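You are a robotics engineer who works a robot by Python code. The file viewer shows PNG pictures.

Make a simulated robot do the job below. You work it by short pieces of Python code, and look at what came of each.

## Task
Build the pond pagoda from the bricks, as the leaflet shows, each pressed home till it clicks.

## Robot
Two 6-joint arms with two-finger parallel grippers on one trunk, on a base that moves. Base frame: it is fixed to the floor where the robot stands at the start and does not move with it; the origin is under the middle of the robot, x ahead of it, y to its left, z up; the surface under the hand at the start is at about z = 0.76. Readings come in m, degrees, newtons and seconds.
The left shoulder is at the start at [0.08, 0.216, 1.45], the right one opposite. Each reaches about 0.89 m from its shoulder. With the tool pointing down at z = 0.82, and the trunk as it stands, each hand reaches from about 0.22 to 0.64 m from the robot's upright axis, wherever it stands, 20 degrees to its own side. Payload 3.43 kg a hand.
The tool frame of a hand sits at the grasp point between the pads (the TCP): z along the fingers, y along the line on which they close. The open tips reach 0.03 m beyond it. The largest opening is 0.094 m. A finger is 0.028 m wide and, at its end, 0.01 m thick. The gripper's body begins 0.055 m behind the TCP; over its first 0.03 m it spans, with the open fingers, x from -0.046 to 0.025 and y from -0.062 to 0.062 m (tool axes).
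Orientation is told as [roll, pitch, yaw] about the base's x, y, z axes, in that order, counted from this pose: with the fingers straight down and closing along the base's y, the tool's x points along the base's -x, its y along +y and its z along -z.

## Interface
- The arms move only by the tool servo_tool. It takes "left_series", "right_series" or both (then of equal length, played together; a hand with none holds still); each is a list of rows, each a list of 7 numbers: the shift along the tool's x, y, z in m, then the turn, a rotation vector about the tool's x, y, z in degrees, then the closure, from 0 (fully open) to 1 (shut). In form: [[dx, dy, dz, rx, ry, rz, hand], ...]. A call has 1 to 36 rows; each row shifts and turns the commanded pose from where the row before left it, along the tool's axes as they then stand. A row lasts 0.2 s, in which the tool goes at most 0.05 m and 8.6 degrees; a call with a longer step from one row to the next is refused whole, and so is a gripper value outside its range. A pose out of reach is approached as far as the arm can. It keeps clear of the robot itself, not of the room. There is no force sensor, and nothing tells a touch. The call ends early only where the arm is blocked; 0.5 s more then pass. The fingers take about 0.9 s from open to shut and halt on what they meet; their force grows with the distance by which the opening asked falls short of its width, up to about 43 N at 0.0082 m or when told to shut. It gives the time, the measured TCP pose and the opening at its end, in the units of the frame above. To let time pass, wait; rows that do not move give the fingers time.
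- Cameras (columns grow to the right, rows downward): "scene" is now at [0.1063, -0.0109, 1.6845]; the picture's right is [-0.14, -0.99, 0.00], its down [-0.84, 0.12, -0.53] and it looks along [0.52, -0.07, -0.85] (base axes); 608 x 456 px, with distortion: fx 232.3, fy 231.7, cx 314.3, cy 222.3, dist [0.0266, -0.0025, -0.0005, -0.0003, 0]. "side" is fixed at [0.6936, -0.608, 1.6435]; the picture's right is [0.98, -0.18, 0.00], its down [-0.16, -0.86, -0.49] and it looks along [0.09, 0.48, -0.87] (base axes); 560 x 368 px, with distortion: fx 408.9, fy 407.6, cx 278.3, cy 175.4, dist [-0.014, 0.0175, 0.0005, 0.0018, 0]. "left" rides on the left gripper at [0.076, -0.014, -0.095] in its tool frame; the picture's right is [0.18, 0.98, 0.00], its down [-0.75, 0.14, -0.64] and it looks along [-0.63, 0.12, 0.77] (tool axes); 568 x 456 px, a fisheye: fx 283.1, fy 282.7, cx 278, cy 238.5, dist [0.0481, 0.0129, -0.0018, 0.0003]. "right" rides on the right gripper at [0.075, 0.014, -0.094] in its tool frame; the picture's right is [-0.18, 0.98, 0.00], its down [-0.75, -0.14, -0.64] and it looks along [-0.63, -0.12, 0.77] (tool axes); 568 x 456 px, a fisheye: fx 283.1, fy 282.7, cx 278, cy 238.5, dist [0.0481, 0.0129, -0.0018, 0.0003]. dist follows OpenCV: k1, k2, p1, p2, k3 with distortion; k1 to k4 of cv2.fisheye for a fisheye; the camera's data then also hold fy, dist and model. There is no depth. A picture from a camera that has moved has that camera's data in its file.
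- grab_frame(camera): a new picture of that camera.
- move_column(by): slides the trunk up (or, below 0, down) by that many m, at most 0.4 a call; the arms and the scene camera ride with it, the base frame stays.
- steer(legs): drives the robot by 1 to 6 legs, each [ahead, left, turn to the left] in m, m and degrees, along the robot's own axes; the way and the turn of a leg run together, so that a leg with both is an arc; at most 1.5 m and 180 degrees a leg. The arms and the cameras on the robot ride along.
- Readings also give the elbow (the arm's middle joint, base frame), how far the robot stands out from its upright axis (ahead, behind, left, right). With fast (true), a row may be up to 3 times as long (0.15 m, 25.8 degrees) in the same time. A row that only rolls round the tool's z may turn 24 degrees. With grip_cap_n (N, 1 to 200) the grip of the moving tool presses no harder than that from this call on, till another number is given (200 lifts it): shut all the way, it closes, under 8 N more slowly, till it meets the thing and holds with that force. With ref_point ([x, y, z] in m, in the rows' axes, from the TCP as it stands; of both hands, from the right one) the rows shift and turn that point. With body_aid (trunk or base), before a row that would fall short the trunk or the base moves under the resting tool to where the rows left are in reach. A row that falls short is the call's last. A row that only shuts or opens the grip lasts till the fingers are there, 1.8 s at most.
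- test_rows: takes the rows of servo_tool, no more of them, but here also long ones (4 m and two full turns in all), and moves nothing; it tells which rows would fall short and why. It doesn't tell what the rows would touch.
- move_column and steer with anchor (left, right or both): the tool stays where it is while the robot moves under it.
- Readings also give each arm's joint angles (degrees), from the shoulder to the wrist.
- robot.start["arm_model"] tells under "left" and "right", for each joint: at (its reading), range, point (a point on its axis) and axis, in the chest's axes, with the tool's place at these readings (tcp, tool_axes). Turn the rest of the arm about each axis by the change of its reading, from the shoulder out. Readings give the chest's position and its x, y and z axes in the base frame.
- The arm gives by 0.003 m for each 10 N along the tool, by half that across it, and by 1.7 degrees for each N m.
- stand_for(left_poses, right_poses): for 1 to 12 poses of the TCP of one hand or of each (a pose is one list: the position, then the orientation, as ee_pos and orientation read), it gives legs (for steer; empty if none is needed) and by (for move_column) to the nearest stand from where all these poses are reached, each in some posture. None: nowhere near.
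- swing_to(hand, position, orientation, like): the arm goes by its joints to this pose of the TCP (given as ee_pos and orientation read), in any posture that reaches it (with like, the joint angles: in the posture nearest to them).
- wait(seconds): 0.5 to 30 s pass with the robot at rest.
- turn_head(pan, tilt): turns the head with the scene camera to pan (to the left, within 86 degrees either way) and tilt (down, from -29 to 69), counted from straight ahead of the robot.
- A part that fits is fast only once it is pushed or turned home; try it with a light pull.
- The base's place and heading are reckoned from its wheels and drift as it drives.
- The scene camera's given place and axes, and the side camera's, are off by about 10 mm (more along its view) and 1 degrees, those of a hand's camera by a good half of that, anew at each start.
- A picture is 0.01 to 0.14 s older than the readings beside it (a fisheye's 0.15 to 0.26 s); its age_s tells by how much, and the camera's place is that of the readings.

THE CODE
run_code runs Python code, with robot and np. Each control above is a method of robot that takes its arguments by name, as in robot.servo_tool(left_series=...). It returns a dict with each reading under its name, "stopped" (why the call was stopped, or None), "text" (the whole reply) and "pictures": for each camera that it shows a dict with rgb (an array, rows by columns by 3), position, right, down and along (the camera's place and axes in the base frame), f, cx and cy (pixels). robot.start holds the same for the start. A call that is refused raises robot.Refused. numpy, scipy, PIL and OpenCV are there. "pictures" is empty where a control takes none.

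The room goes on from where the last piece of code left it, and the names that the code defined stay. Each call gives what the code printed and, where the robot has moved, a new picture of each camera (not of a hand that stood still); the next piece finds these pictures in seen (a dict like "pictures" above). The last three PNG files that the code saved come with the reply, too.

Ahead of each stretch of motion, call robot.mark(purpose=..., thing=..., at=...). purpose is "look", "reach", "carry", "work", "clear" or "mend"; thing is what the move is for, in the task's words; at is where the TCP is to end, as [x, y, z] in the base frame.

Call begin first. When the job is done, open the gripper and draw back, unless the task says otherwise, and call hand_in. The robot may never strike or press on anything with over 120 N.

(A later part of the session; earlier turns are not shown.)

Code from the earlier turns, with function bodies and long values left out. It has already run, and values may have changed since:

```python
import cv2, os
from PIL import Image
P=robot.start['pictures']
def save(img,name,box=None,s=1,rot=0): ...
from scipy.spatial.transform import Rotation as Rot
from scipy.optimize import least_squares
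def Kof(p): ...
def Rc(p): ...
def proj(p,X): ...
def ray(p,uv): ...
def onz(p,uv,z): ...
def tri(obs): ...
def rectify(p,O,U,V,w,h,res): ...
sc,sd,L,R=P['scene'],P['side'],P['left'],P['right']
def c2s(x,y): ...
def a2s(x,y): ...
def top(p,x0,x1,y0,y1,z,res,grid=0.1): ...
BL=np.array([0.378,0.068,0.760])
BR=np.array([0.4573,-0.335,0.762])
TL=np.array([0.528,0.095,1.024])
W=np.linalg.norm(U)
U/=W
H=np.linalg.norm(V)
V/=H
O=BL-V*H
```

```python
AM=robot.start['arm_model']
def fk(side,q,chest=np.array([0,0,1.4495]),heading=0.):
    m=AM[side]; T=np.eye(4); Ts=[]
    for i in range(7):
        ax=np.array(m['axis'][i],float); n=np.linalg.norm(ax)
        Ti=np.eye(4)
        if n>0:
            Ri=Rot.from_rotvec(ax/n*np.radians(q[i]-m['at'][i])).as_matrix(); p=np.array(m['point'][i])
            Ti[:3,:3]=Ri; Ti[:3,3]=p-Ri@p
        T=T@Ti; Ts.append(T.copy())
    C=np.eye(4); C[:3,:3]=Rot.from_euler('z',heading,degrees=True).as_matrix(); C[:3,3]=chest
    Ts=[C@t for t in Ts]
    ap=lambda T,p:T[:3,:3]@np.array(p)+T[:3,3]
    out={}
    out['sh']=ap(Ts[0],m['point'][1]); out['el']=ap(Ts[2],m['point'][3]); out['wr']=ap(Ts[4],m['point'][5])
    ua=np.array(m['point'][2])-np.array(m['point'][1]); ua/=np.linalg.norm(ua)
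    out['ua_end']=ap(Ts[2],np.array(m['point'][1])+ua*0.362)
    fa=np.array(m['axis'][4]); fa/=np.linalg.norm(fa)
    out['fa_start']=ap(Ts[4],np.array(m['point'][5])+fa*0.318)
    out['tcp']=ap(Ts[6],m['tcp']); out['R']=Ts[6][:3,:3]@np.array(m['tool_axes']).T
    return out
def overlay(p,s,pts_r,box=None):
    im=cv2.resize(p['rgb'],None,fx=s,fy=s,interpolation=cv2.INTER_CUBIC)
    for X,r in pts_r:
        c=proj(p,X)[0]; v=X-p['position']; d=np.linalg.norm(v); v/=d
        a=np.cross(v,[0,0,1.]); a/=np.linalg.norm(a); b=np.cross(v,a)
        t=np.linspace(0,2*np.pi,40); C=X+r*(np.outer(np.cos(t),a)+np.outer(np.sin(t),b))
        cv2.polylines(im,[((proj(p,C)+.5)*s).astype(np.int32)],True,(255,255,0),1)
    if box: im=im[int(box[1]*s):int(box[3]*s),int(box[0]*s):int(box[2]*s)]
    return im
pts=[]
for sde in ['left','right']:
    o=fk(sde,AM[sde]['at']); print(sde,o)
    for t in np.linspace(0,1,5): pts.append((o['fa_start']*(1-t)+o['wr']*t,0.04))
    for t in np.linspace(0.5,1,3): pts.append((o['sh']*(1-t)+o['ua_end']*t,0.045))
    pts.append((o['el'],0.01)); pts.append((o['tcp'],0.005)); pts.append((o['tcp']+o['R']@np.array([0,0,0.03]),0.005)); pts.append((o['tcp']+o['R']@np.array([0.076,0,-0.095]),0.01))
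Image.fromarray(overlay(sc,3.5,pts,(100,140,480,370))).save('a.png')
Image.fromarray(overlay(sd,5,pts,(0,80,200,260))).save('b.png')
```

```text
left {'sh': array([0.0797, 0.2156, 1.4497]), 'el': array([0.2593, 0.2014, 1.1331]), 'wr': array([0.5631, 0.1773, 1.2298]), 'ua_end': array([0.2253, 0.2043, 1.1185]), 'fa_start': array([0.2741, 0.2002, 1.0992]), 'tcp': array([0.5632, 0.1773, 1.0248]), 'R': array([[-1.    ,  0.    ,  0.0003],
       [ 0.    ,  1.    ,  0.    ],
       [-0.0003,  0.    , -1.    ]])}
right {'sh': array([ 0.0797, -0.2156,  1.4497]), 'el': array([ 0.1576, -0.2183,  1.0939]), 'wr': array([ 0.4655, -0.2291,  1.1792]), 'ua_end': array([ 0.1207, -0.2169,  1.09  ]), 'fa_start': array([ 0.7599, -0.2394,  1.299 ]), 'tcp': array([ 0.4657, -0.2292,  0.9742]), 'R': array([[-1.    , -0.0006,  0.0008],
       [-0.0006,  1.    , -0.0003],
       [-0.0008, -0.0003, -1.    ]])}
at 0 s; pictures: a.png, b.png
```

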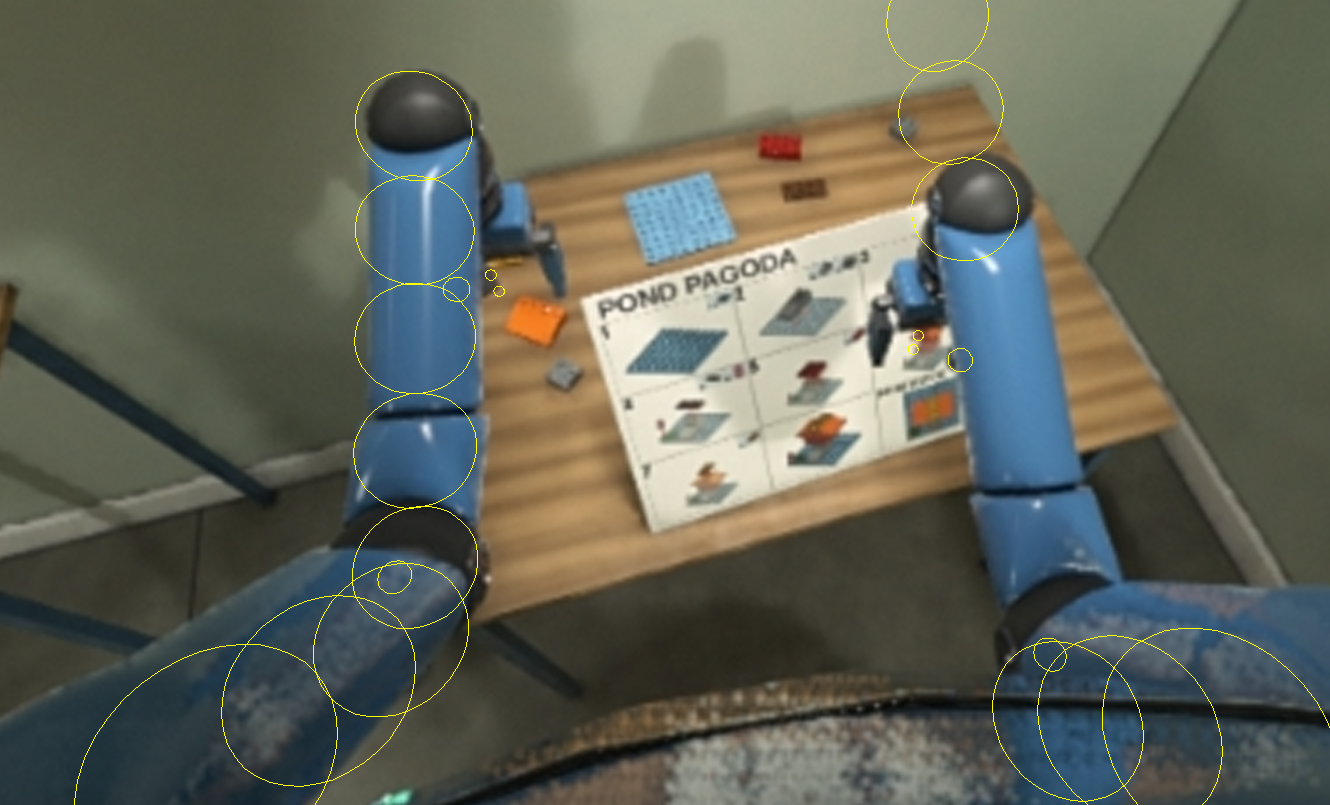

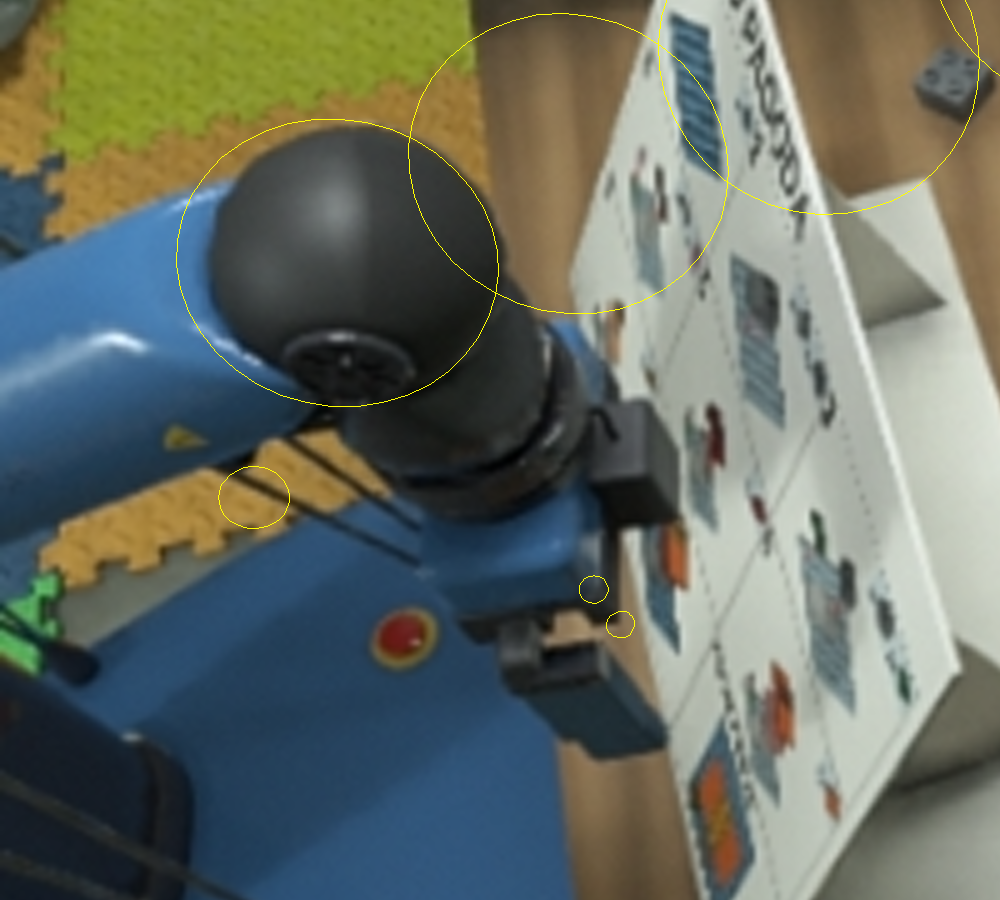

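```python
L1,L2,OFF,LW=0.362,0.318,0.037,0.205
def pl(a,e):
    a=np.radians(a);b=a+np.radians(e)
    ue=np.array([L1*np.sin(a),-L1*np.cos(a)]); h=ue+OFF*np.array([np.cos(a),np.sin(a)])
    fs=h-OFF*np.array([np.cos(b),np.sin(b)]); w=fs+L2*np.array([np.sin(b),-np.cos(b)])
    return ue,h,fs,w
_es=np.linspace(2,147,600); _w=np.array([pl(0,e)[3] for e in _es]); _d=np.linalg.norm(_w,axis=1); _ang=np.degrees(np.arctan2(_w[:,0],-_w[:,1]))
print(_d[[0,20,40,80,120]],_es[[0,20,40,80,120]])
def shoulder(side,st,zc):
    x,y,h=st; c,s=np.cos(np.radians(h)),np.sin(np.radians(h)); oy=0.2156 if side=='left' else -0.2156
    return np.array([x+0.0797*c-oy*s,y+0.0797*s+oy*c,zc])
def armik(side,st,zc,wr):
    S=shoulder(side,st,zc); d=wr-S; r=np.hypot(d[0],d[1]); D=np.hypot(r,d[2])
    if D>_d[0]: return None
    e=np.interp(-D,-_d,_es); a=np.degrees(np.arctan2(r,-d[2]))-np.interp(e,_es,_ang)
    ue,h,fs,w=pl(a,e); er=np.array([d[0]/r,d[1]/r,0]); f=lambda p:S+er*p[0]+np.array([0,0,p[1]])
    return dict(S=S,ue=f(ue),h=f(h),fs=f(fs),w=wr,a=a,e=e,yaw=np.degrees(np.arctan2(d[1],d[0]))-st[2])
LF=dict(O=O.copy(),U=U.copy(),V=V.copy(),W=W,H=H)
def dleaf(X):
    X=np.atleast_2d(X)-LF['O']; u=np.clip(X@LF['U'],0,LF['W']); v=np.clip(X@LF['V'],0,LF['H'])
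    return np.linalg.norm(X-np.outer(u,LF['U'])-np.outer(v,LF['V']),axis=1)
tt=np.linspace(0,1,40)[:,None]
def clear(side,st,zc,tcp):
    wr=np.array(tcp)+[0,0,LW]; k=armik(side,st,zc,wr)
    if k is None or k['a']+k['e']>115: return None
    c=min(dleaf(k['fs']*(1-tt)+wr*tt).min()-0.041,dleaf(k['S']*(1-tt)+k['ue']*tt).min()-0.05,dleaf((k['fs']+k['ue'])/2)[0]-0.05)
    return c,k['e']
ZT=0.757
items={'gslope':(0.565,0.30),'gA':(0.59,0.172),'orA':(0.673,0.203),'yel':(0.79,0.25),'redA':(0.66,0.06),'green':(0.703,-0.076),'brown':(0.84,-0.184),'redB':(0.92,-0.156),'gB':(0.928,-0.348),'orB':(0.72,-0.275),'pink':(0.578,-0.427),'plate':(0.815,0.0),'pgreen':(0.758,0.04)}
def best(side,st,xy,zs=(0.79,0.83,0.87,0.91),emin=12):
    b=None
    for zc in np.arange(1.30,1.509,0.01):
        cs=[clear(side,st,zc,[xy[0],xy[1],z]) for z in zs]
        if any(c is None for c in cs) or cs[0][1]<emin: continue
        c=min(c[0] for c in cs)
        if b is None or c>b[0]: b=(round(c,3),round(zc,2),round(cs[0][1]))
    return b
for st in [(0.30,-0.08,6.5),(0.26,-0.08,6.5),(0.22,-0.08,6.5),(0.18,-0.08,6.5),(0.26,-0.15,6.5),(0.26,-0.03,6.5)]:
    print(st)
    for n,xy in items.items():
        print('   ',n,'L',best('left',st,xy),'R',best('right',st,xy))
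```

```text
[0.6812 0.6832 0.684  0.682  0.6751] [ 2.      6.8414 11.6828 21.3656 31.0484]
(0.3, -0.08, 6.5)
    gslope L (np.float64(0.1), np.float64(1.5), 80) R (np.float64(-0.017), np.float64(1.3), 26)
    gA L (np.float64(0.025), np.float64(1.41), 104) R (np.float64(-0.008), np.float64(1.46), 27)
    orA L (np.float64(0.04), np.float64(1.5), 70) R (np.float64(0.002), np.float64(1.38), 28)
    yel L (np.float64(0.089), np.float64(1.5), 31) R None
    redA L (np.float64(-0.022), np.float64(1.5), 71) R (np.float64(0.006), np.float64(1.5), 41)
    green L (np.float64(0.01), np.float64(1.5), 48) R (np.float64(-0.014), np.float64(1.5), 61)
    brown L (np.float64(-0.01), np.float64(1.34), 26) R (np.float64(0.049), np.float64(1.5), 31)
    redB L None R (np.float64(0.021), np.float64(1.42), 23)
    gB L None R (np.float64(0.018), np.float64(1.42), 28)
    orB L (np.float64(-0.004), np.float64(1.38), 30) R (np.float64(-0.03), np.float64(1.5), 71)
    pink L None R (np.float64(0.06), np.float64(1.5), 85)
    plate L (np.float64(0.043), np.float64(1.47), 29) R (np.float64(0.032), np.float64(1.45), 30)
    pgreen L (np.float64(0.033), np.float64(1.5), 46) R (np.float64(0.036), np.float64(1.47), 30)
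(0.26, -0.08, 6.5)
    gslope L (np.float64(0.111), np.float64(1.5), 75) R None
    gA L (np.float64(0.026), np.float64(1.46), 88) R (np.float64(-0.017), np.float64(1.44), 29)
    orA L (np.float64(0.044), np.float64(1.5), 62) R (np.float64(-0.009), np.float64(1.35), 27)
    yel L (np.float64(0.084), np.float64(1.47), 24) R None
    redA L (np.float64(-0.02), np.float64(1.5), 64) R (np.float64(0.018), np.float64(1.5), 25)
    green L (np.float64(0.023), np.float64(1.5), 33) R (np.float64(-0.009), np.float64(1.5), 52)
    brown L None R (np.float64(0.04), np.float64(1.47), 24)
    redB L None R (np.float64(-0.008), np.float64(1.36), 28)
    gB L None R (np.float64(-0.001), np.float64(1.37), 24)
    orB L (np.float64(-0.017), np.float64(1.34), 29) R (np.float64(-0.027), np.float64(1.5), 63)
    pink L None R (np.float64(0.064), np.float64(1.5), 81)
    plate L (np.float64(0.026), np.float64(1.43), 27) R (np.float64(0.014), np.float64(1.41), 30)
    pgreen L (np.float64(0.048), np.float64(1.5), 25) R (np.float64(0.023), np.float64(1.44), 28)
(0.22, -0.08, 6.5)
    gslope L (np.float64(0.119), np.float64(1.5), 69) R None
    gA L (np.float64(0.027), np.float64(1.46), 82) R (np.float64(-0.022), np.float64(1.42), 27)
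    orA L (np.float64(0.049), np.float64(1.5), 51) R (np.float64(-0.023), np.float64(1.31), 28)
    yel L (np.float64(0.072), np.float64(1.42), 30) R None
    redA L (np.float64(-0.015), np.float64(1.5), 54) R (np.float64(0.003), np.float64(1.47), 29)
    green L (np.float64(0.014), np.float64(1.47), 30) R (np.float64(0.001), np.float64(1.5), 39)
    brown L None R (np.float64(0.015), np.float64(1.42), 30)
    redB L None R None
    gB L None R (np.float64(-0.027), np.float64(1.3), 25)
    orB L None R (np.float64(-0.022), np.float64(1.5), 53)
    pink L None R (np.float64(0.068), np.float64(1.5), 76)
    plate L (np.float64(0.005), np.float64(1.38), 27) R (np.float64(0.003), np.float64(1.37), 24)
    pgreen L (np.float64(0.03), np.float64(1.46), 27) R (np.float64(0.007), np.float64(1.4), 29)
(0.18, -0.08, 6.5)
    gslope L (np.float64(0.126), np.float64(1.5), 61) R None
    gA L (np.float64(0.028), np.float64(1.44), 80) R (np.float64(-0.031), np.float64(1.39), 28)
    orA L (np.float64(0.059), np.float64(1.5), 35) R None
    yel L (np.float64(0.067), np.float64(1.37), 27) R None
    redA L (np.float64(-0.004), np.float64(1.5), 39) R (np.float64(-0.006), np.float64(1.44), 28)
    green L (np.float64(-0.0), np.float64(1.43), 30) R (np.float64(0.002), np.float64(1.48), 32)
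    brown L None R (np.float64(-0.001), np.float64(1.37), 27)
    redB L None R None
    gB L None R None
    orB L None R (np.float64(-0.01), np.float64(1.5), 38)
    pink L None R (np.float64(0.07), np.float64(1.5), 69)
    plate L (np.float64(-0.015), np.float64(1.32), 24) R (np.float64(-0.018), np.float64(1.31), 24)
    pgreen L (np.float64(0.009), np.float64(1.41), 30) R (np.float64(-0.013), np.float64(1.35), 30)
(0.26, -0.15, 6.5)
    gslope L (np.float64(0.086), np.float64(1.5), 67) R None
    gA L (np.float64(0.007), np.float64(1.49), 78) R (np.float64(-0.026), np.float64(1.36), 25)
    orA L (np.float64(0.021), np.float64(1.5), 57) R None
    yel L (np.float64(0.044), np.float64(1.44), 32) R None
    redA L (np.float64(-0.024), np.float64(1.5), 66) R (np.float64(0.002), np.float64(1.44), 29)
    green L (np.float64(0.002), np.float64(1.5), 46) R (np.float64(0.009), np.float64(1.5), 36)
    brown L (np.float64(-0.012), np.float64(1.34), 26) R (np.float64(0.032), np.float64(1.45), 24)
    redB L None R (np.float64(-0.019), np.float64(1.33), 26)
    gB L None R (np.float64(0.017), np.float64(1.37), 28)
    orB L (np.float64(-0.002), np.float64(1.41), 29) R (np.float64(-0.027), np.float64(1.5), 61)
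    pink L (np.float64(0.032), np.float64(1.37), 27) R (np.float64(0.074), np.float64(1.5), 85)
    plate L (np.float64(0.035), np.float64(1.45), 25) R (np.float64(-0.002), np.float64(1.36), 24)
    pgreen L (np.float64(0.039), np.float64(1.5), 33) R (np.float64(0.003), np.float64(1.38), 27)
(0.26, -0.03, 6.5)
    gslope L (np.float64(0.13), np.float64(1.5), 79) R (np.float64(0.007), np.float64(1.36), 27)
    gA L (np.float64(0.038), np.float64(1.47), 86) R (np.float64(-0.007), np.float64(1.49), 25)
    orA L (np.float64(0.063), np.float64(1.5), 63) R (np.float64(0.009), np.float64(1.41), 27)
    yel L (np.float64(0.103), np.float64(1.47), 32) R None
    redA L (np.float64(-0.014), np.float64(1.5), 60) R (np.float64(-0.004), np.float64(1.5), 46)
    green L (np.float64(0.024), np.float64(1.48), 29) R (np.float64(-0.015), np.float64(1.5), 59)
    brown L None R (np.float64(0.035), np.float64(1.47), 31)
    redB L None R (np.float64(-0.006), np.float64(1.37), 30)
    gB L None R (np.float64(-0.015), np.float64(1.35), 30)
    orB L None R (np.float64(-0.025), np.float64(1.5), 63)
    pink L None R (np.float64(0.057), np.float64(1.5), 76)
    plate L (np.float64(0.018), np.float64(1.41), 28) R (np.float64(0.026), np.float64(1.44), 30)
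    pgreen L (np.float64(0.039), np.float64(1.48), 32) R (np.float64(0.032), np.float64(1.47), 30)
at 0 s; pictures: none, as the robot has not moved
```

```python
def clearS(S,tcp,zs=(0.79,0.82),emin=14):
    out=[]
    for i,z in enumerate(zs):
        wr=np.array([tcp[0],tcp[1],z+LW]); d=wr-S; r=np.hypot(d[0],d[1]); D=np.hypot(r,d[2])
        if D>0.6835: return None
        e=np.interp(-D,-_d[45:],_es[45:]); a=np.degrees(np.arctan2(r,-d[2]))-np.interp(e,_es,_ang)
        if i==0 and e<emin: return None
        ue,h,fs,w=pl(a,e); er=np.array([d[0]/r,d[1]/r,0]); f=lambda p:S+er*p[0]+np.array([0,0,p[1]])
        out.append(min(dleaf(f(fs)*(1-tt)+wr*tt).min()-0.041,dleaf(S*(1-tt)+f(ue)*tt).min()-0.05))
    return min(out)
for n in ['redA','green','orB','plate','redB']:
    print(n); ys=np.arange(0.25,-0.51,-0.05); print('     ',' '.join('%5.2f'%y for y in ys))
    for x in [0.55,0.5,0.45,0.4,0.35,0.3,0.25]:
        row=[]
        for y in ys:
            cs=[clearS(np.array([x,y,zc]),items[n],emin=25) for zc in np.arange(1.30,1.509,0.005)]
            cs=[c for c in cs if c is not None]; row.append('%5.0f'%(1000*max(cs)) if cs else '    .')
        print('%.2f '%x,' '.join(row))
# stays
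for uv in [(0,237),(0,251)]:
    for y in [-0.05,-0.08,-0.11]:
        v=ray(sd,uv)[0]; t=(y-sd['position'][1])/v[1]; print(uv,sd['position']+t*v)
```

```text
redA
       0.25  0.20  0.15  0.10  0.05  0.00 -0.05 -0.10 -0.15 -0.20 -0.25 -0.30 -0.35 -0.40 -0.45 -0.50
0.55     61    46    21    -3   -10   -10    -8    -5    -2     2     9    20    36    39    28     2
0.50     46    31     5   -13   -17   -18   -17   -15   -12    -7     0    12    33    25    15    -7
0.45     35    18    -6   -19   -21   -23   -22   -21   -17   -12    -3    11    26    13    -0   -22
0.40     24     8   -15   -22   -24   -25   -24   -23   -19   -12    -1    19    14     2   -12     .
0.35     14    -2   -19   -23   -24   -25   -23   -21   -16    -7     8    11     4   -10   -24     .
0.30      4    -9   -15   -19   -20   -21   -19   -15    -8     7     6    -0    -9   -25     .     .
0.25     14     3    -5    -9   -12   -11    -8    -0     5    -0    -5   -14   -24     .     .     .
green
       0.25  0.20  0.15  0.10  0.05  0.00 -0.05 -0.10 -0.15 -0.20 -0.25 -0.30 -0.35 -0.40 -0.45 -0.50
0.55     77    66    46    21    10     0    -7   -10   -11   -10    -7    -3     3    12    27    44
0.50     53    41    21     6    -2    -9   -14   -16   -17   -16   -14   -10    -3     8    26    33
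0.45     43    25    10    -1    -8   -14   -18   -19   -20   -19   -16   -11    -3    10    27    19
0.40     45    25    10    -2   -10   -15   -18   -20   -20   -18   -15    -8     2    21    18     6
0.35     31    35    17     3    -6   -11   -15   -16   -16   -14    -8     1    18    12     2    -7
0.30     15    19    21    19     6    -2    -6    -7    -6    -2     7     8     4     0    -8   -22
0.25     -5     5     7    12    13    14    13    12    10     7     4    -5    -7   -13   -27     .
orB
       0.25  0.20  0.15  0.10  0.05  0.00 -0.05 -0.10 -0.15 -0.20 -0.25 -0.30 -0.35 -0.40 -0.45 -0.50
0.55     59    64    63    53    39    25    12     1    -7   -14   -19   -22   -16    12    30    40
0.50     30    44    50    46    28    13     1    -9   -16   -21   -24   -27   -25    -1    18    30
0.45      1    21    34    38    26     9    -4   -13   -19   -24   -27   -29   -29   -12     7    20
0.40      .     2    14    23    26    13    -2   -12   -19   -24   -26   -28   -28   -21    -3    10
0.35      .   -20    -2     5    13    15     7    -6   -14   -19   -22   -23   -23   -19    -9     4
0.30      .     .   -25    -8    -3     2     9    10     0    -8   -12   -13   -11    -6     2     3
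0.25      .     .     .   -29   -20   -12    -7    -7    -2    -2    -3    -4    -5    -7   -13    -9
plate
       0.25  0.20  0.15  0.10  0.05  0.00 -0.05 -0.10 -0.15 -0.20 -0.25 -0.30 -0.35 -0.40 -0.45 -0.50
0.55    106    80    54    38    31    26    24    24    28    34    43    58    82    77    58    32
0.50     94    69    47    36    31    26    25    27    31    38    49    68    72    55    32     4
0.45     97    71    53    43    36    33    32    34    40    49    65    58    43    29     5     .
0.40     76    79    72    59    51    47    47    50    59    61    49    37    19     4     .     .
0.35     46    47    53    58    55    57    51    50    42    33    24    15    -4     .     .     .
0.30     18    21    25    30    33    29    30    24    18    11    -0   -16     .     .     .     .
0.25      .   -13    -5    -3     6     3     4    -6    -9   -17     .     .     .     .     .     .
redB
       0.25  0.20  0.15  0.10  0.05  0.00 -0.05 -0.10 -0.15 -0.20 -0.25 -0.30 -0.35 -0.40 -0.45 -0.50
0.55    132   132   133   131   111    89    72    61    55    53    55    62    74    97    97   102
0.50     99    98    98   100   104   110    91    79    73    73    77    87    81    76    69    65
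0.45      .    67    66    67    75    79    76    78    80    72    70    60    56    44    32    34
0.40      .     .    34    38    39    39    49    45    47    47    39    31    22     5    -7     .
0.35      .     .     .     .     3     6    11    12    14     9     3    -3   -15     .     .     .
0.30      .     .     .     .     .     .     .     .     .     .     .     .     .     .     .     .
0.25      .     .     .     .     .     .     .     .     .     .     .     .     .     .     .     .
(0, 237) [-0.017  -0.05    0.5388]
(0, 237) [ 0.0212 -0.08    0.5982]
(0, 237) [ 0.0594 -0.11    0.6576]
(0, 251) [-0.0706 -0.05    0.4448]
(0, 251) [-0.0295 -0.08    0.5092]
(0, 251) [ 0.0116 -0.11    0.5737]
at 0 s; pictures: none, as the robot has not moved
```

```python
def tcpT(pos,ori):
    T=np.eye(4); T[:3,:3]=Rot.from_euler('xyz',ori,degrees=True).as_matrix()@np.diag([-1.,1,-1]); T[:3,3]=pos; return T
S0=robot.start
HE0={}
for s in ['left','right']:
    T=tcpT(S0[s+'_ee_pos'],S0[s+'_orientation']); p=P[s]
    C=np.eye(4); C[:3,:3]=Rc(p); C[:3,3]=p['position']; HE0[s]=np.linalg.inv(T)@C; print(s,HE0[s])
def camtool(s,HE,rgb=None):
    p=dict(P[s]); p['position']=HE[:3,3]; p['right'],p['down'],p['along']=HE[:3,:3].T
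    if rgb is not None: p['rgb']=rgb
    return p
def gam(im,g=0.55): return (255*(im/255.)**g).astype(np.uint8)
outs=[]
for s in ['left','right']:
    p=camtool(s,HE0[s]); k=3
    im=cv2.resize(gam(p['rgb']),None,fx=k,fy=k,interpolation=cv2.INTER_CUBIC)
    for sy in [-1,1]:
        for (x,z) in [(0.014,0.03),(-0.014,0.03),(0,0.03),(0,0),(0.014,0),(-0.014,0)]:
            c=(proj(p,[x,sy*0.0471,z])[0]+.5)*k; cv2.circle(im,(int(c[0]),int(c[1])),3,(255,0,0) if z>0 else (0,255,0),-1)
    outs.append(im[140*k:360*k,50*k:490*k])
Image.fromarray(np.vstack(outs)).save('a.png')
for z in [0.2,0.25,0.3]:
    print(z,onz(sd,[(0,311),(30,325),(55,331),(75,329),(95,320),(110,304),(117,285),(20,208),(45,195),(75,180)],z)[:,:2].round(3).tolist())
print('wheel',onz(sd,[(85,337),(100,338),(115,333),(121,320)],0.1)[:,:2])
print('legfoot',onz(sc,[(265.5,338)],0.0), 'table FL',onz(sc,[(236,318)],0.76))
save(gam(sc['rgb'],0.7),'b.png',(200,280,480,360),5)
```

```text
left [[ 0.184  -0.7545 -0.63    0.075 ]
 [ 0.9829  0.1412  0.118  -0.0141]
 [-0.0001 -0.6409  0.7676 -0.0955]
 [ 0.      0.      0.      1.    ]]
right [[-0.186  -0.753  -0.6312  0.0744]
 [ 0.9825 -0.1418 -0.1204  0.0137]
 [ 0.0012 -0.6426  0.7662 -0.0948]
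 [ 0.      0.      0.      1.    ]]
0.2 [[-0.195, -0.16], [-0.088, -0.226], [-0.003, -0.261], [0.062, -0.267], [0.127, -0.249], [0.177, -0.204], [0.2, -0.142], [-0.176, 0.232], [-0.085, 0.273], [0.029, 0.321]]
0.25 [[-0.164, -0.175], [-0.061, -0.239], [0.021, -0.273], [0.084, -0.279], [0.147, -0.262], [0.195, -0.218], [0.217, -0.158], [-0.146, 0.203], [-0.058, 0.242], [0.052, 0.289]]
0.3 [[-0.133, -0.191], [-0.034, -0.252], [0.045, -0.285], [0.106, -0.29], [0.167, -0.274], [0.213, -0.232], [0.234, -0.174], [-0.116, 0.174], [-0.031, 0.212], [0.075, 0.257]]
wheel [[ 0.0551 -0.2773]
 [ 0.1078 -0.2903]
 [ 0.1602 -0.2829]
 [ 0.1812 -0.2415]]
legfoot [[0.309  0.2793 0.    ]] table FL [[0.3003 0.2544 0.76  ]]
at 0 s; pictures: a.png, b.png
```

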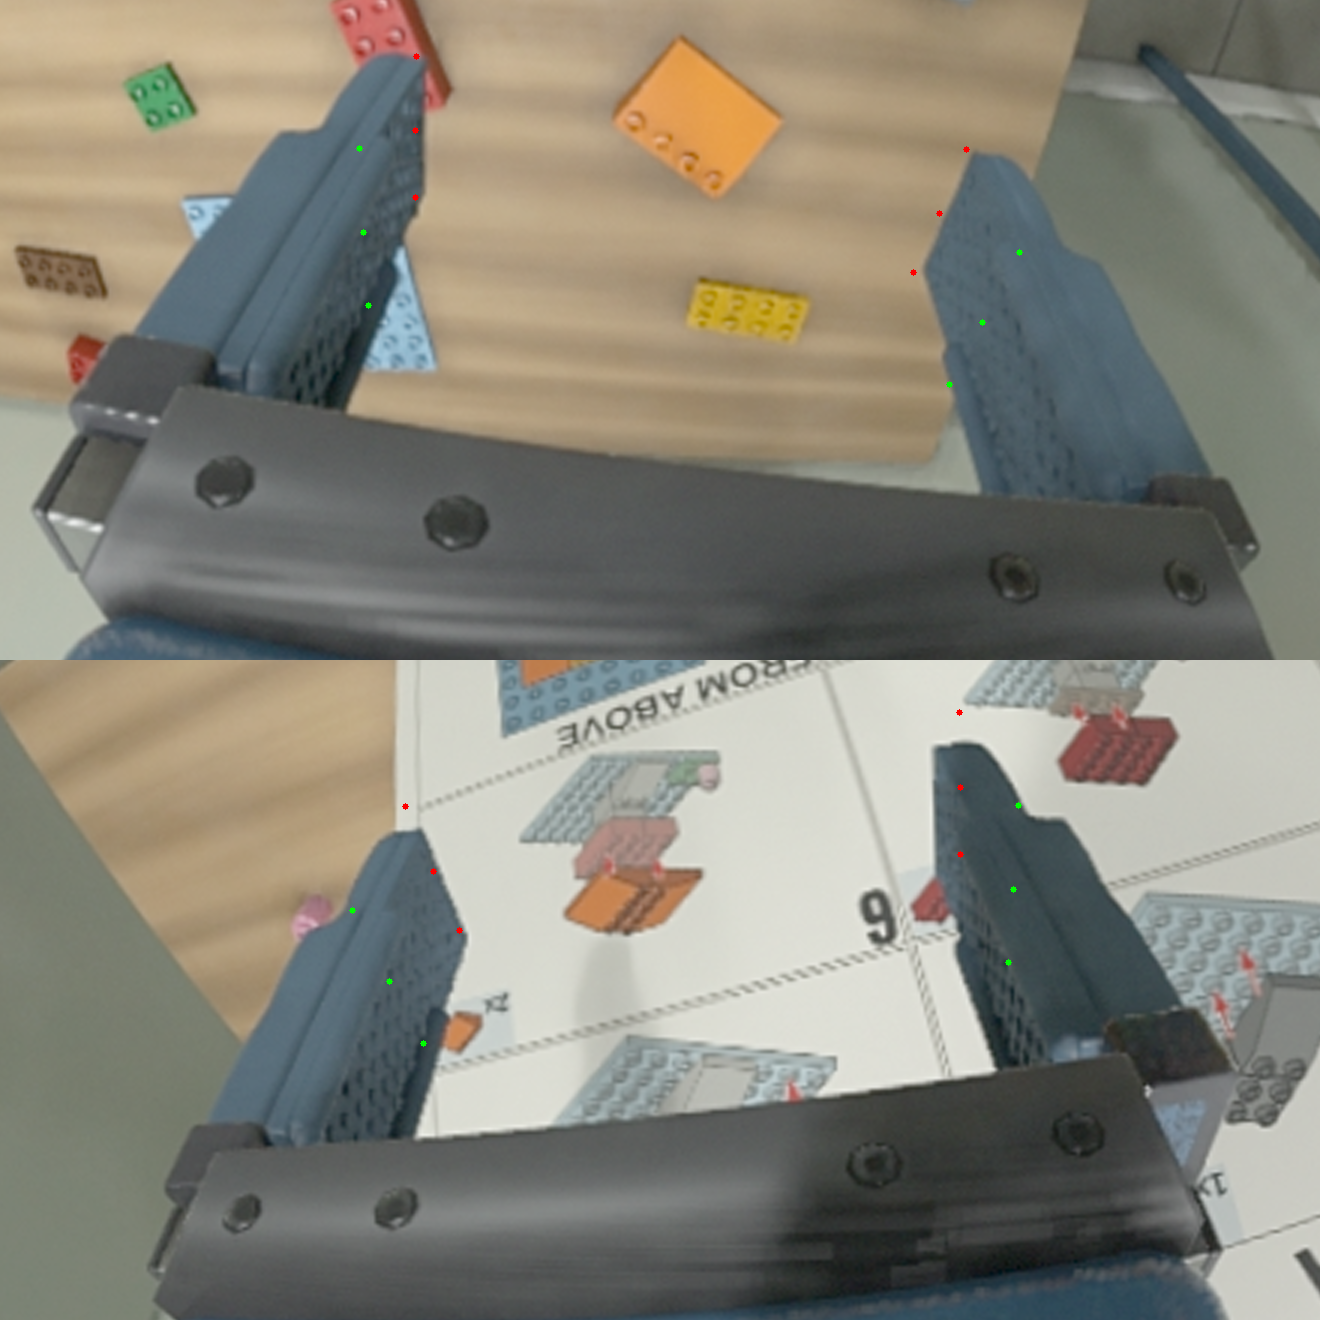

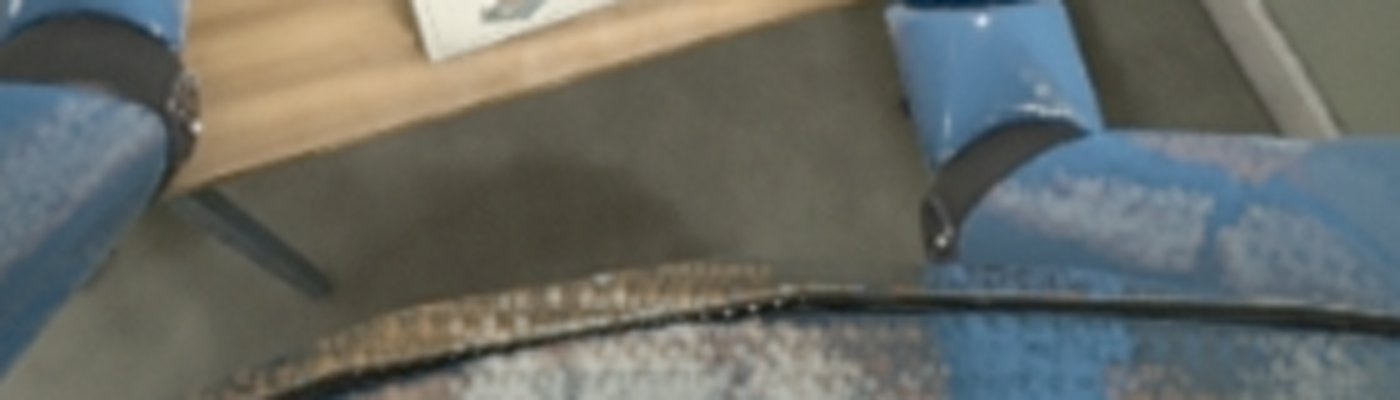

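```python
def plane(p,a,b,mirror=False):
    n=np.cross(ray(p,a)[0],ray(p,b)[0]); n/=np.linalg.norm(n); c=p['position'].copy()
    if mirror: n=n*[1,-1,1]; c=c*[1,-1,1]
    return n,n@c
for ra,la in [(((94.5,284.5),(0,235)),((57,167),(83.75,185.5))),(((94.5,284.5),(0,250.5)),((43,173),(84.5,192.5)))]:
    n1,d1=plane(sd,*ra); n2,d2=plane(sd,*la,mirror=True)
    for z in [0.25,0.5,0.74,1.0,1.3]:
        print(z,np.linalg.solve(np.array([n1[:2],n2[:2]]),[d1-n1[2]*z,d2-n2[2]*z]))
    print()
for ps in [[[0.92,-0.156,0.79,0,0,0]],[[0.92,-0.156,0.79,0,0,0],[0.93,-0.35,0.79,0,0,0],[0.815,0,0.79,0,0,0]],[[1.0,-0.2,0.79,0,0,0]],[[1.05,-0.2,0.79,0,0,0]]]:
    print('R',robot.stand_for(right_poses=ps)['text'])
for lp,rp in [([[0.815,0,0.79,0,0,0]],[[0.815,0,0.79,0,0,0]]),([[0.88,0.1,0.79,0,0,0]],[[0.92,-0.156,0.79,0,0,0]]),([[0.93,0.1,0.79,0,0,0]],[[0.98,-0.25,0.79,0,0,0]]),([[0.98,0.1,0.79,0,0,0]],[[1.03,-0.25,0.79,0,0,0]]),([[1.02,0.1,0.79,0,0,0]],[[1.06,-0.25,0.79,0,0,0]])]:
    print('LR',robot.stand_for(left_poses=lp,right_poses=rp)['text'])
```

```text
0.25 [ 0.1786 -0.1691]
0.5 [ 0.1408 -0.1549]
0.74 [ 0.1046 -0.1413]
1.0 [ 0.0653 -0.1266]
1.3 [ 0.02   -0.1096]

0.25 [ 0.1787 -0.1631]
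0.5 [ 0.0986 -0.148 ]
0.74 [ 0.0218 -0.1336]
1.0 [-0.0614 -0.1179]
1.3 [-0.1574 -0.0999]

R legs: [[0.225, -0.075, 0.0], [0.0, 0.0, 15.0]]
by: -0.3
R legs: [[0.225, -0.15, 0.0], [0.0, 0.0, 15.0]]
by: -0.3
R legs: [[0.225, -0.225, 0.0], [0.0, 0.0, 90.0]]
by: -0.3
R legs: None
by: None
LR legs: [[0.225, -0.15, 0.0], [0.0, 0.0, 15.0]]
by: -0.3
LR legs: [[0.225, -0.075, 0.0]]
by: -0.3
LR legs: None
by: None
LR legs: None
by: None
LR legs: None
by: None
at 0 s; pictures: scene, side
```

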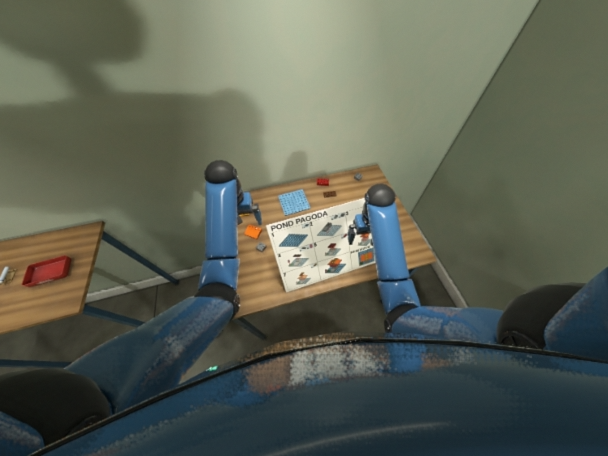

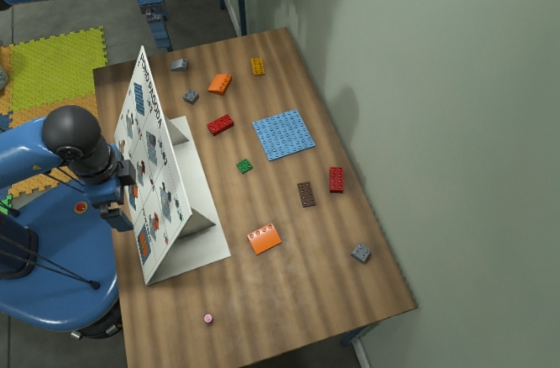

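```python
for z in [1.0,1.15]:
  for x in [0.86,0.89,0.92,0.95,0.98,1.02]:
    r=robot.stand_for(left_poses=[[x,0.1,z,0,0,0]],right_poses=[[x+0.03,-0.33,z,0,0,0]]); print(z,x,r['text'].replace('\n',' '))
for x in [0.95,1.0,1.03,1.06,1.1,1.14]:
    r=robot.stand_for(right_poses=[[x,-0.1,1.15,0,0,0]]); print('R',x,r['text'].replace('\n',' '))
    r=robot.stand_for(left_poses=[[x,-0.1,1.15,0,0,0]]); print('L',x,r['text'].replace('\n',' '))
```

```text
1.0 0.86 legs: [[0.225, -0.075, 0.0]] by: 0.0
1.0 0.89 legs: [[0.225, -0.075, 0.0]] by: -0.1
1.0 0.92 legs: None by: None
1.0 0.95 legs: None by: None
1.0 0.98 legs: None by: None
1.0 1.02 legs: None by: None
1.15 0.86 legs: None by: None
1.15 0.89 legs: None by: None
1.15 0.92 legs: None by: None
1.15 0.95 legs: None by: None
1.15 0.98 legs: None by: None
1.15 1.02 legs: None by: None
R 0.95 legs: [[0.225, -0.075, 0.0], [0.0, 0.0, 15.0]] by: 0.0
L 0.95 legs: [[0.15, -0.225, 0.0], [0.0, 0.0, -30.0]] by: 0.0
R 1.0 legs: [[0.15, -0.075, 0.0], [0.0, 0.0, 60.0]] by: 0.0
L 1.0 legs: [[0.15, -0.075, 0.0], [0.0, 0.0, -60.0]] by: 0.0
R 1.03 legs: None by: None
L 1.03 legs: None by: None
R 1.06 legs: [[0.225, -0.15, 0.0], [0.0, 0.0, 90.0]] by: 0.0
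L 1.06 legs: None by: None
R 1.1 legs: None by: None
L 1.1 legs: None by: None
R 1.14 legs: None by: None
L 1.14 legs: None by: None
at 0 s; pictures: scene, side
```

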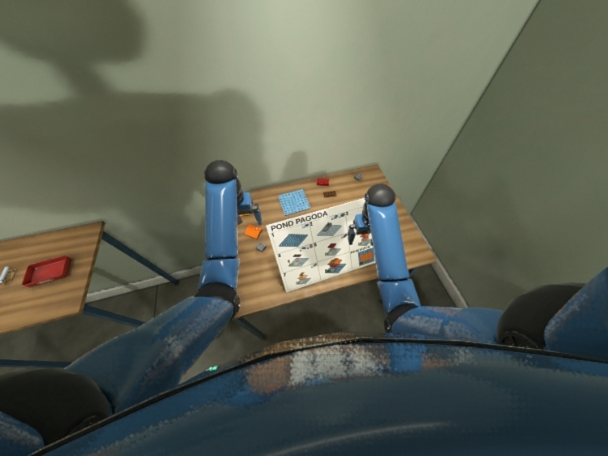

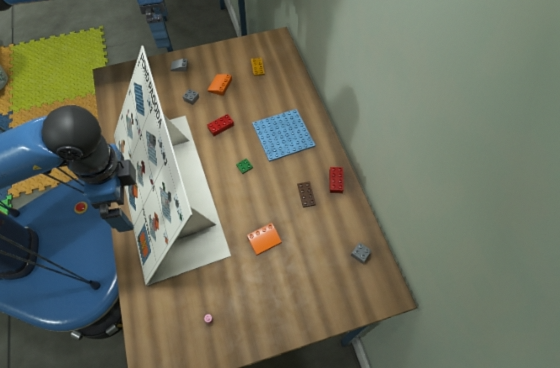

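```python
import time, pickle
def se3(v):
    T=np.eye(4); T[:3,:3]=Rot.from_rotvec(v[3:6]).as_matrix(); T[:3,3]=v[:3]; return T
def cam(p,T):
    q=dict(p); q['position']=T[:3,3].copy(); q['right'],q['down'],q['along']=T[:3,:3].T; return q
def camT(p):
    C=np.eye(4); C[:3,:3]=Rc(p); C[:3,3]=p['position']; return C
tiles=[]
for s,cs in [('left',[(191,160),(191,207),(374,191),(358,229)]),('right',[(190,197),(205,232),(362,169),(362,207)])]:
    row=[]
    for c in cs:
        k=10; r=17
        im=cv2.resize(gam(P[s]['rgb'][c[1]-r:c[1]+r+1,c[0]-r:c[0]+r+1]),None,fx=k,fy=k,interpolation=cv2.INTER_CUBIC)
        cv2.drawMarker(im,(r*k+5,r*k+5),(255,0,0),cv2.MARKER_CROSS,10,1); row.append(im)
    tiles.append(np.hstack(row))
Image.fromarray(np.vstack(tiles)).save('a.png')
```

```text
at 0 s; pictures: a.png
```

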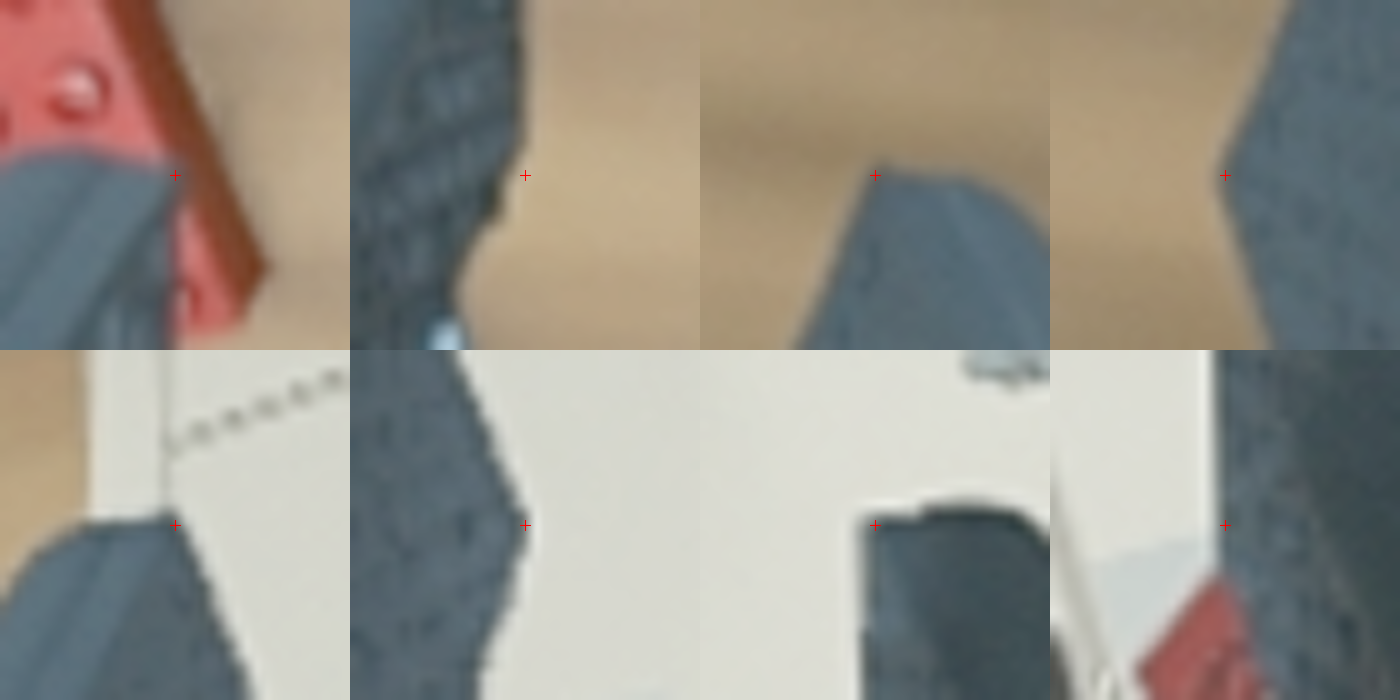

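```python
tips={'left':[((0.014,-1),(191.3,159.0)),((-0.014,-1),(190.9,204.3)),((0.014,1),(373.7,190.3)),((-0.014,1),(357.3,229.0))],
      'right':[((0.014,-1),(189.8,195.9)),((-0.014,-1),(205.4,232.2)),((0.014,1),(360.7,168.3)),((-0.014,1),(361.2,211.0))]}
def blob(im,c,r=7):
    g=im.astype(float).sum(2); c=np.array(c,float)
    for i in range(4):
        x0,y0=int(round(c[0])),int(round(c[1])); w=g[y0-r-6:y0+r+7,x0-r-6:x0+r+7]
        yy,xx=np.mgrid[-r-6:r+7,-r-6:r+7]; rr=np.hypot(xx,yy)
        ring=(rr>r+3)&(rr<r+6); A=np.c_[np.ones(ring.sum()),xx[ring],yy[ring]]; co=np.linalg.lstsq(A,w[ring],rcond=None)[0]; bg=co[0]+co[1]*xx+co[2]*yy
        m=np.clip((bg-w)/bg-0.1,0,0.15)*(rr<=r+3); c=np.array([x0+(m*xx).sum()/m.sum(),y0+(m*yy).sum()/m.sum()])
    return c
scr={'left':[(124.7,300.3),(202,314),(388,332.5),(445,333.5)],'right':[(130.3,324),(181.7,322.7),(341.7,308),(409.3,297.7)]}
for s in scr: scr[s]=[blob(P[s]['rgb'],c,9) for c in scr[s]]; print(np.round(scr[s],1).tolist())
def res_fing(HE,g):
    r=[]
    for s in HE:
        p=camtool(s,HE[s])
        for (x,sy),uv in tips[s]: r+=list((proj(p,[x/0.014*g[4],sy*0.0471,0.03])[0]-uv)/0.6)
        for y,uv in zip([-g[2],-g[3],g[3],g[2]],scr[s]): r+=list((proj(p,[g[0],y,g[1]])[0]-uv)/0.6)
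    r.append((g[4]-0.014)/0.0005)
    return r
def f(v):
    HE={'left':HE0['left']@se3(v[:6]),'right':HE0['right']@se3(v[6:12])}
    return np.r_[res_fing(HE,v[12:17]),v[:3]/0.004,v[3:6]/0.008,v[6:9]/0.004,v[9:12]/0.008]
sol=least_squares(f,np.r_[np.zeros(12),0.015,-0.062,0.05,0.025,0.014],x_scale=0.001)
print(sol.x,np.round(sol.fun,1))
HE={'left':HE0['left']@se3(sol.x[:6]),'right':HE0['right']@se3(sol.x[6:12])}; G0=sol.x[12:17]
print(np.sqrt(np.diag(np.linalg.inv(sol.jac.T@sol.jac))))
for s in HE: print(s,HE[s][:3,3],np.degrees(Rot.from_matrix(HE[s][:3,:3]@HE0[s][:3,:3].T).as_rotvec()))
Lc=cam(L,tcpT(S0['left_ee_pos'],S0['left_orientation'])@HE['left']); Rcm=cam(R,tcpT(S0['right_ee_pos'],S0['right_orientation'])@HE['right'])
Image.fromarray(top(Lc,0.42,1.0,-0.45,0.42,0.76,0.0007,0.05)).save('a.png')
Image.fromarray(top(Rcm,0.3,0.7,-0.6,0.15,0.76,0.0006,0.05)).save('b.png')
```

```text
[[124.5, 300.0], [201.8, 313.8], [387.2, 331.6], [445.3, 333.3]]
[[130.9, 323.8], [181.8, 322.3], [341.3, 308.8], [408.8, 298.2]]
[ 0.     -0.0003  0.0001 -0.003  -0.0098 -0.0027  0.001  -0.0013 -0.012   0.0048  0.002  -0.0096  0.0239 -0.0617  0.039   0.0214  0.0135] [-0.2  0.1 -0.2 -0.2  0.9 -0.5 -0.3  1.1 -0.4  0.3  0.3 -0.1  0.9 -0.  -1.2 -0.5  0.5 -0.6 -0.1  0.4 -0.   0.7  0.1 -0.9 -0.4  0.6  0.2  0.3 -0.4 -0.6  0.2
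  0.1 -1.1  0.  -0.1  0.  -0.4 -1.2 -0.3  0.2 -0.3 -3.   0.6  0.3 -1.2]
[0.0006 0.0008 0.0004 0.0054 0.0037 0.002  0.0006 0.0008 0.0004 0.0054 0.004  0.0022 0.0013 0.0009 0.0008 0.0005 0.0001]
left [ 0.0752 -0.0141 -0.0953] [ 0.4862 -0.2661  0.2415]
right [ 0.0828  0.0163 -0.1032] [ 0.2107  0.3192 -0.4961]
at 0 s; pictures: a.png, b.png
```

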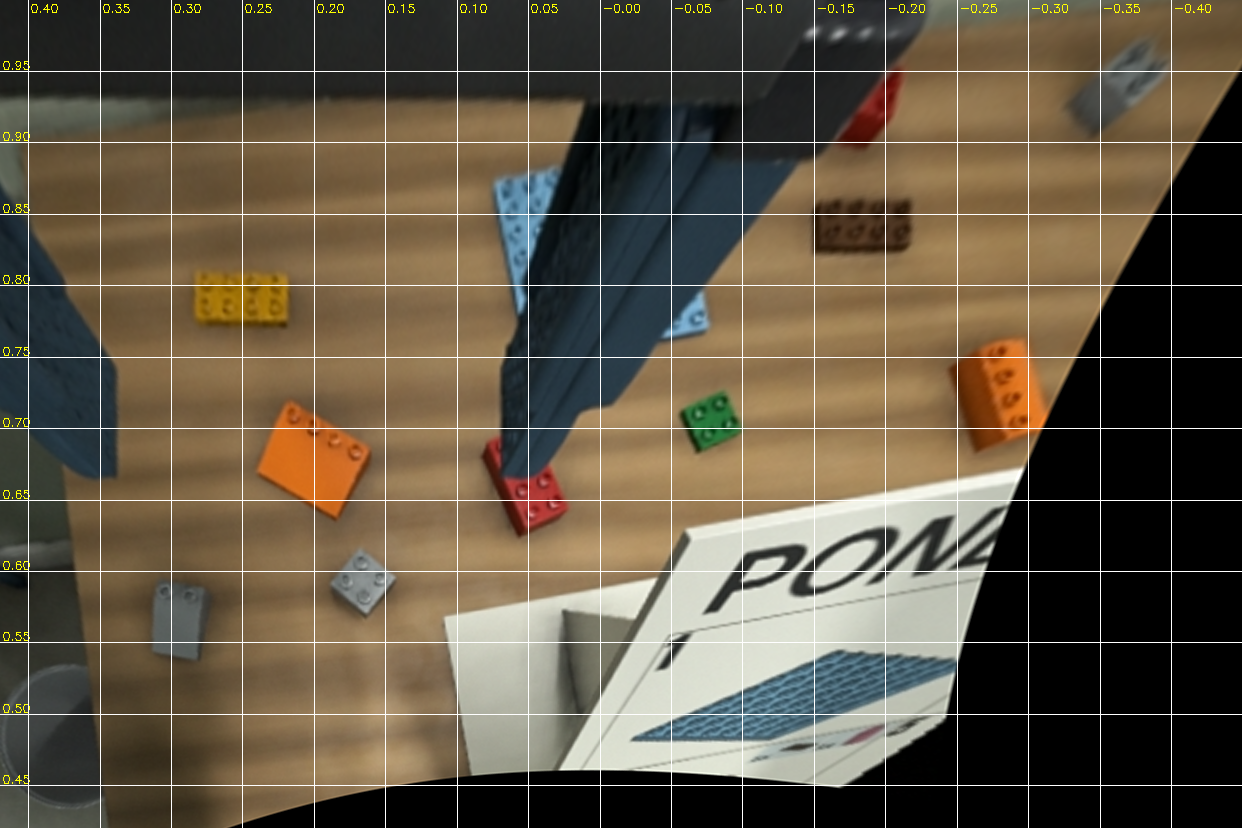

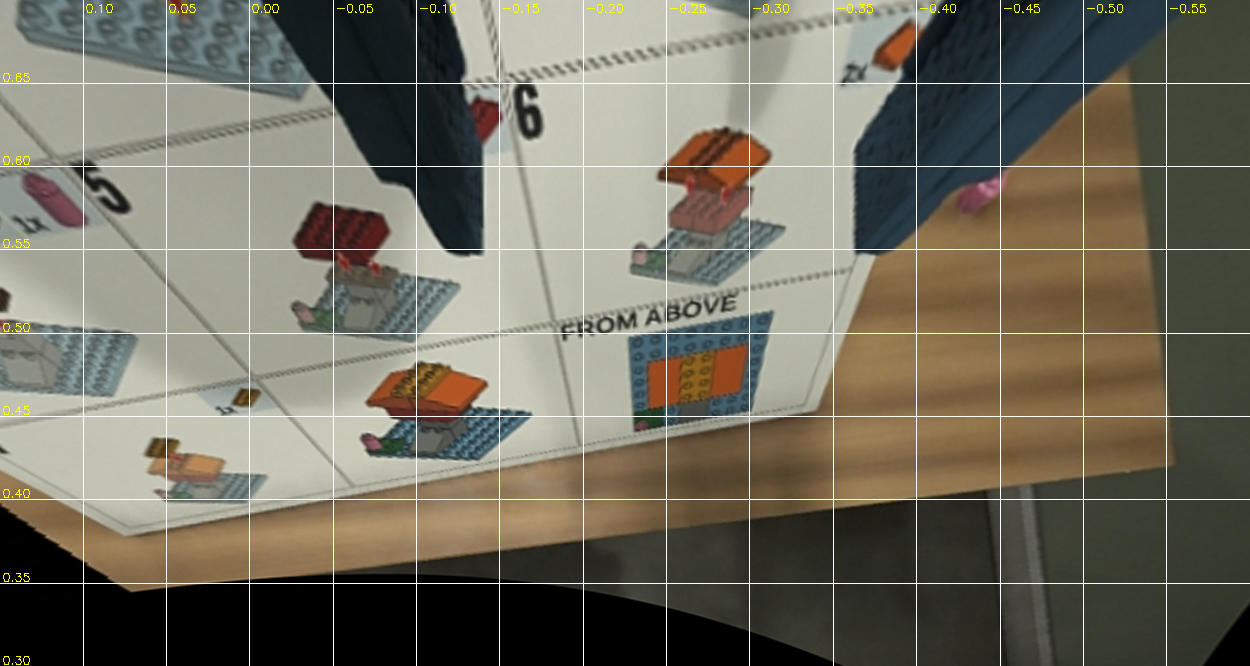

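```python
# flatten the leaflet by its own grid corners (homography on undistorted rays)
lf=rectify(Rcm,O-U*0.01-V*0.01,U,V,W+0.03,H+0.03,0.00015)
Image.fromarray(lf[1380:2060,1000:2900]).save('a.png')
Image.fromarray(lf[280:1480,300:2000]).save('b.png')
print(lf.shape)
```

```text
(2232, 2938, 3)
at 0 s; pictures: a.png, b.png
```

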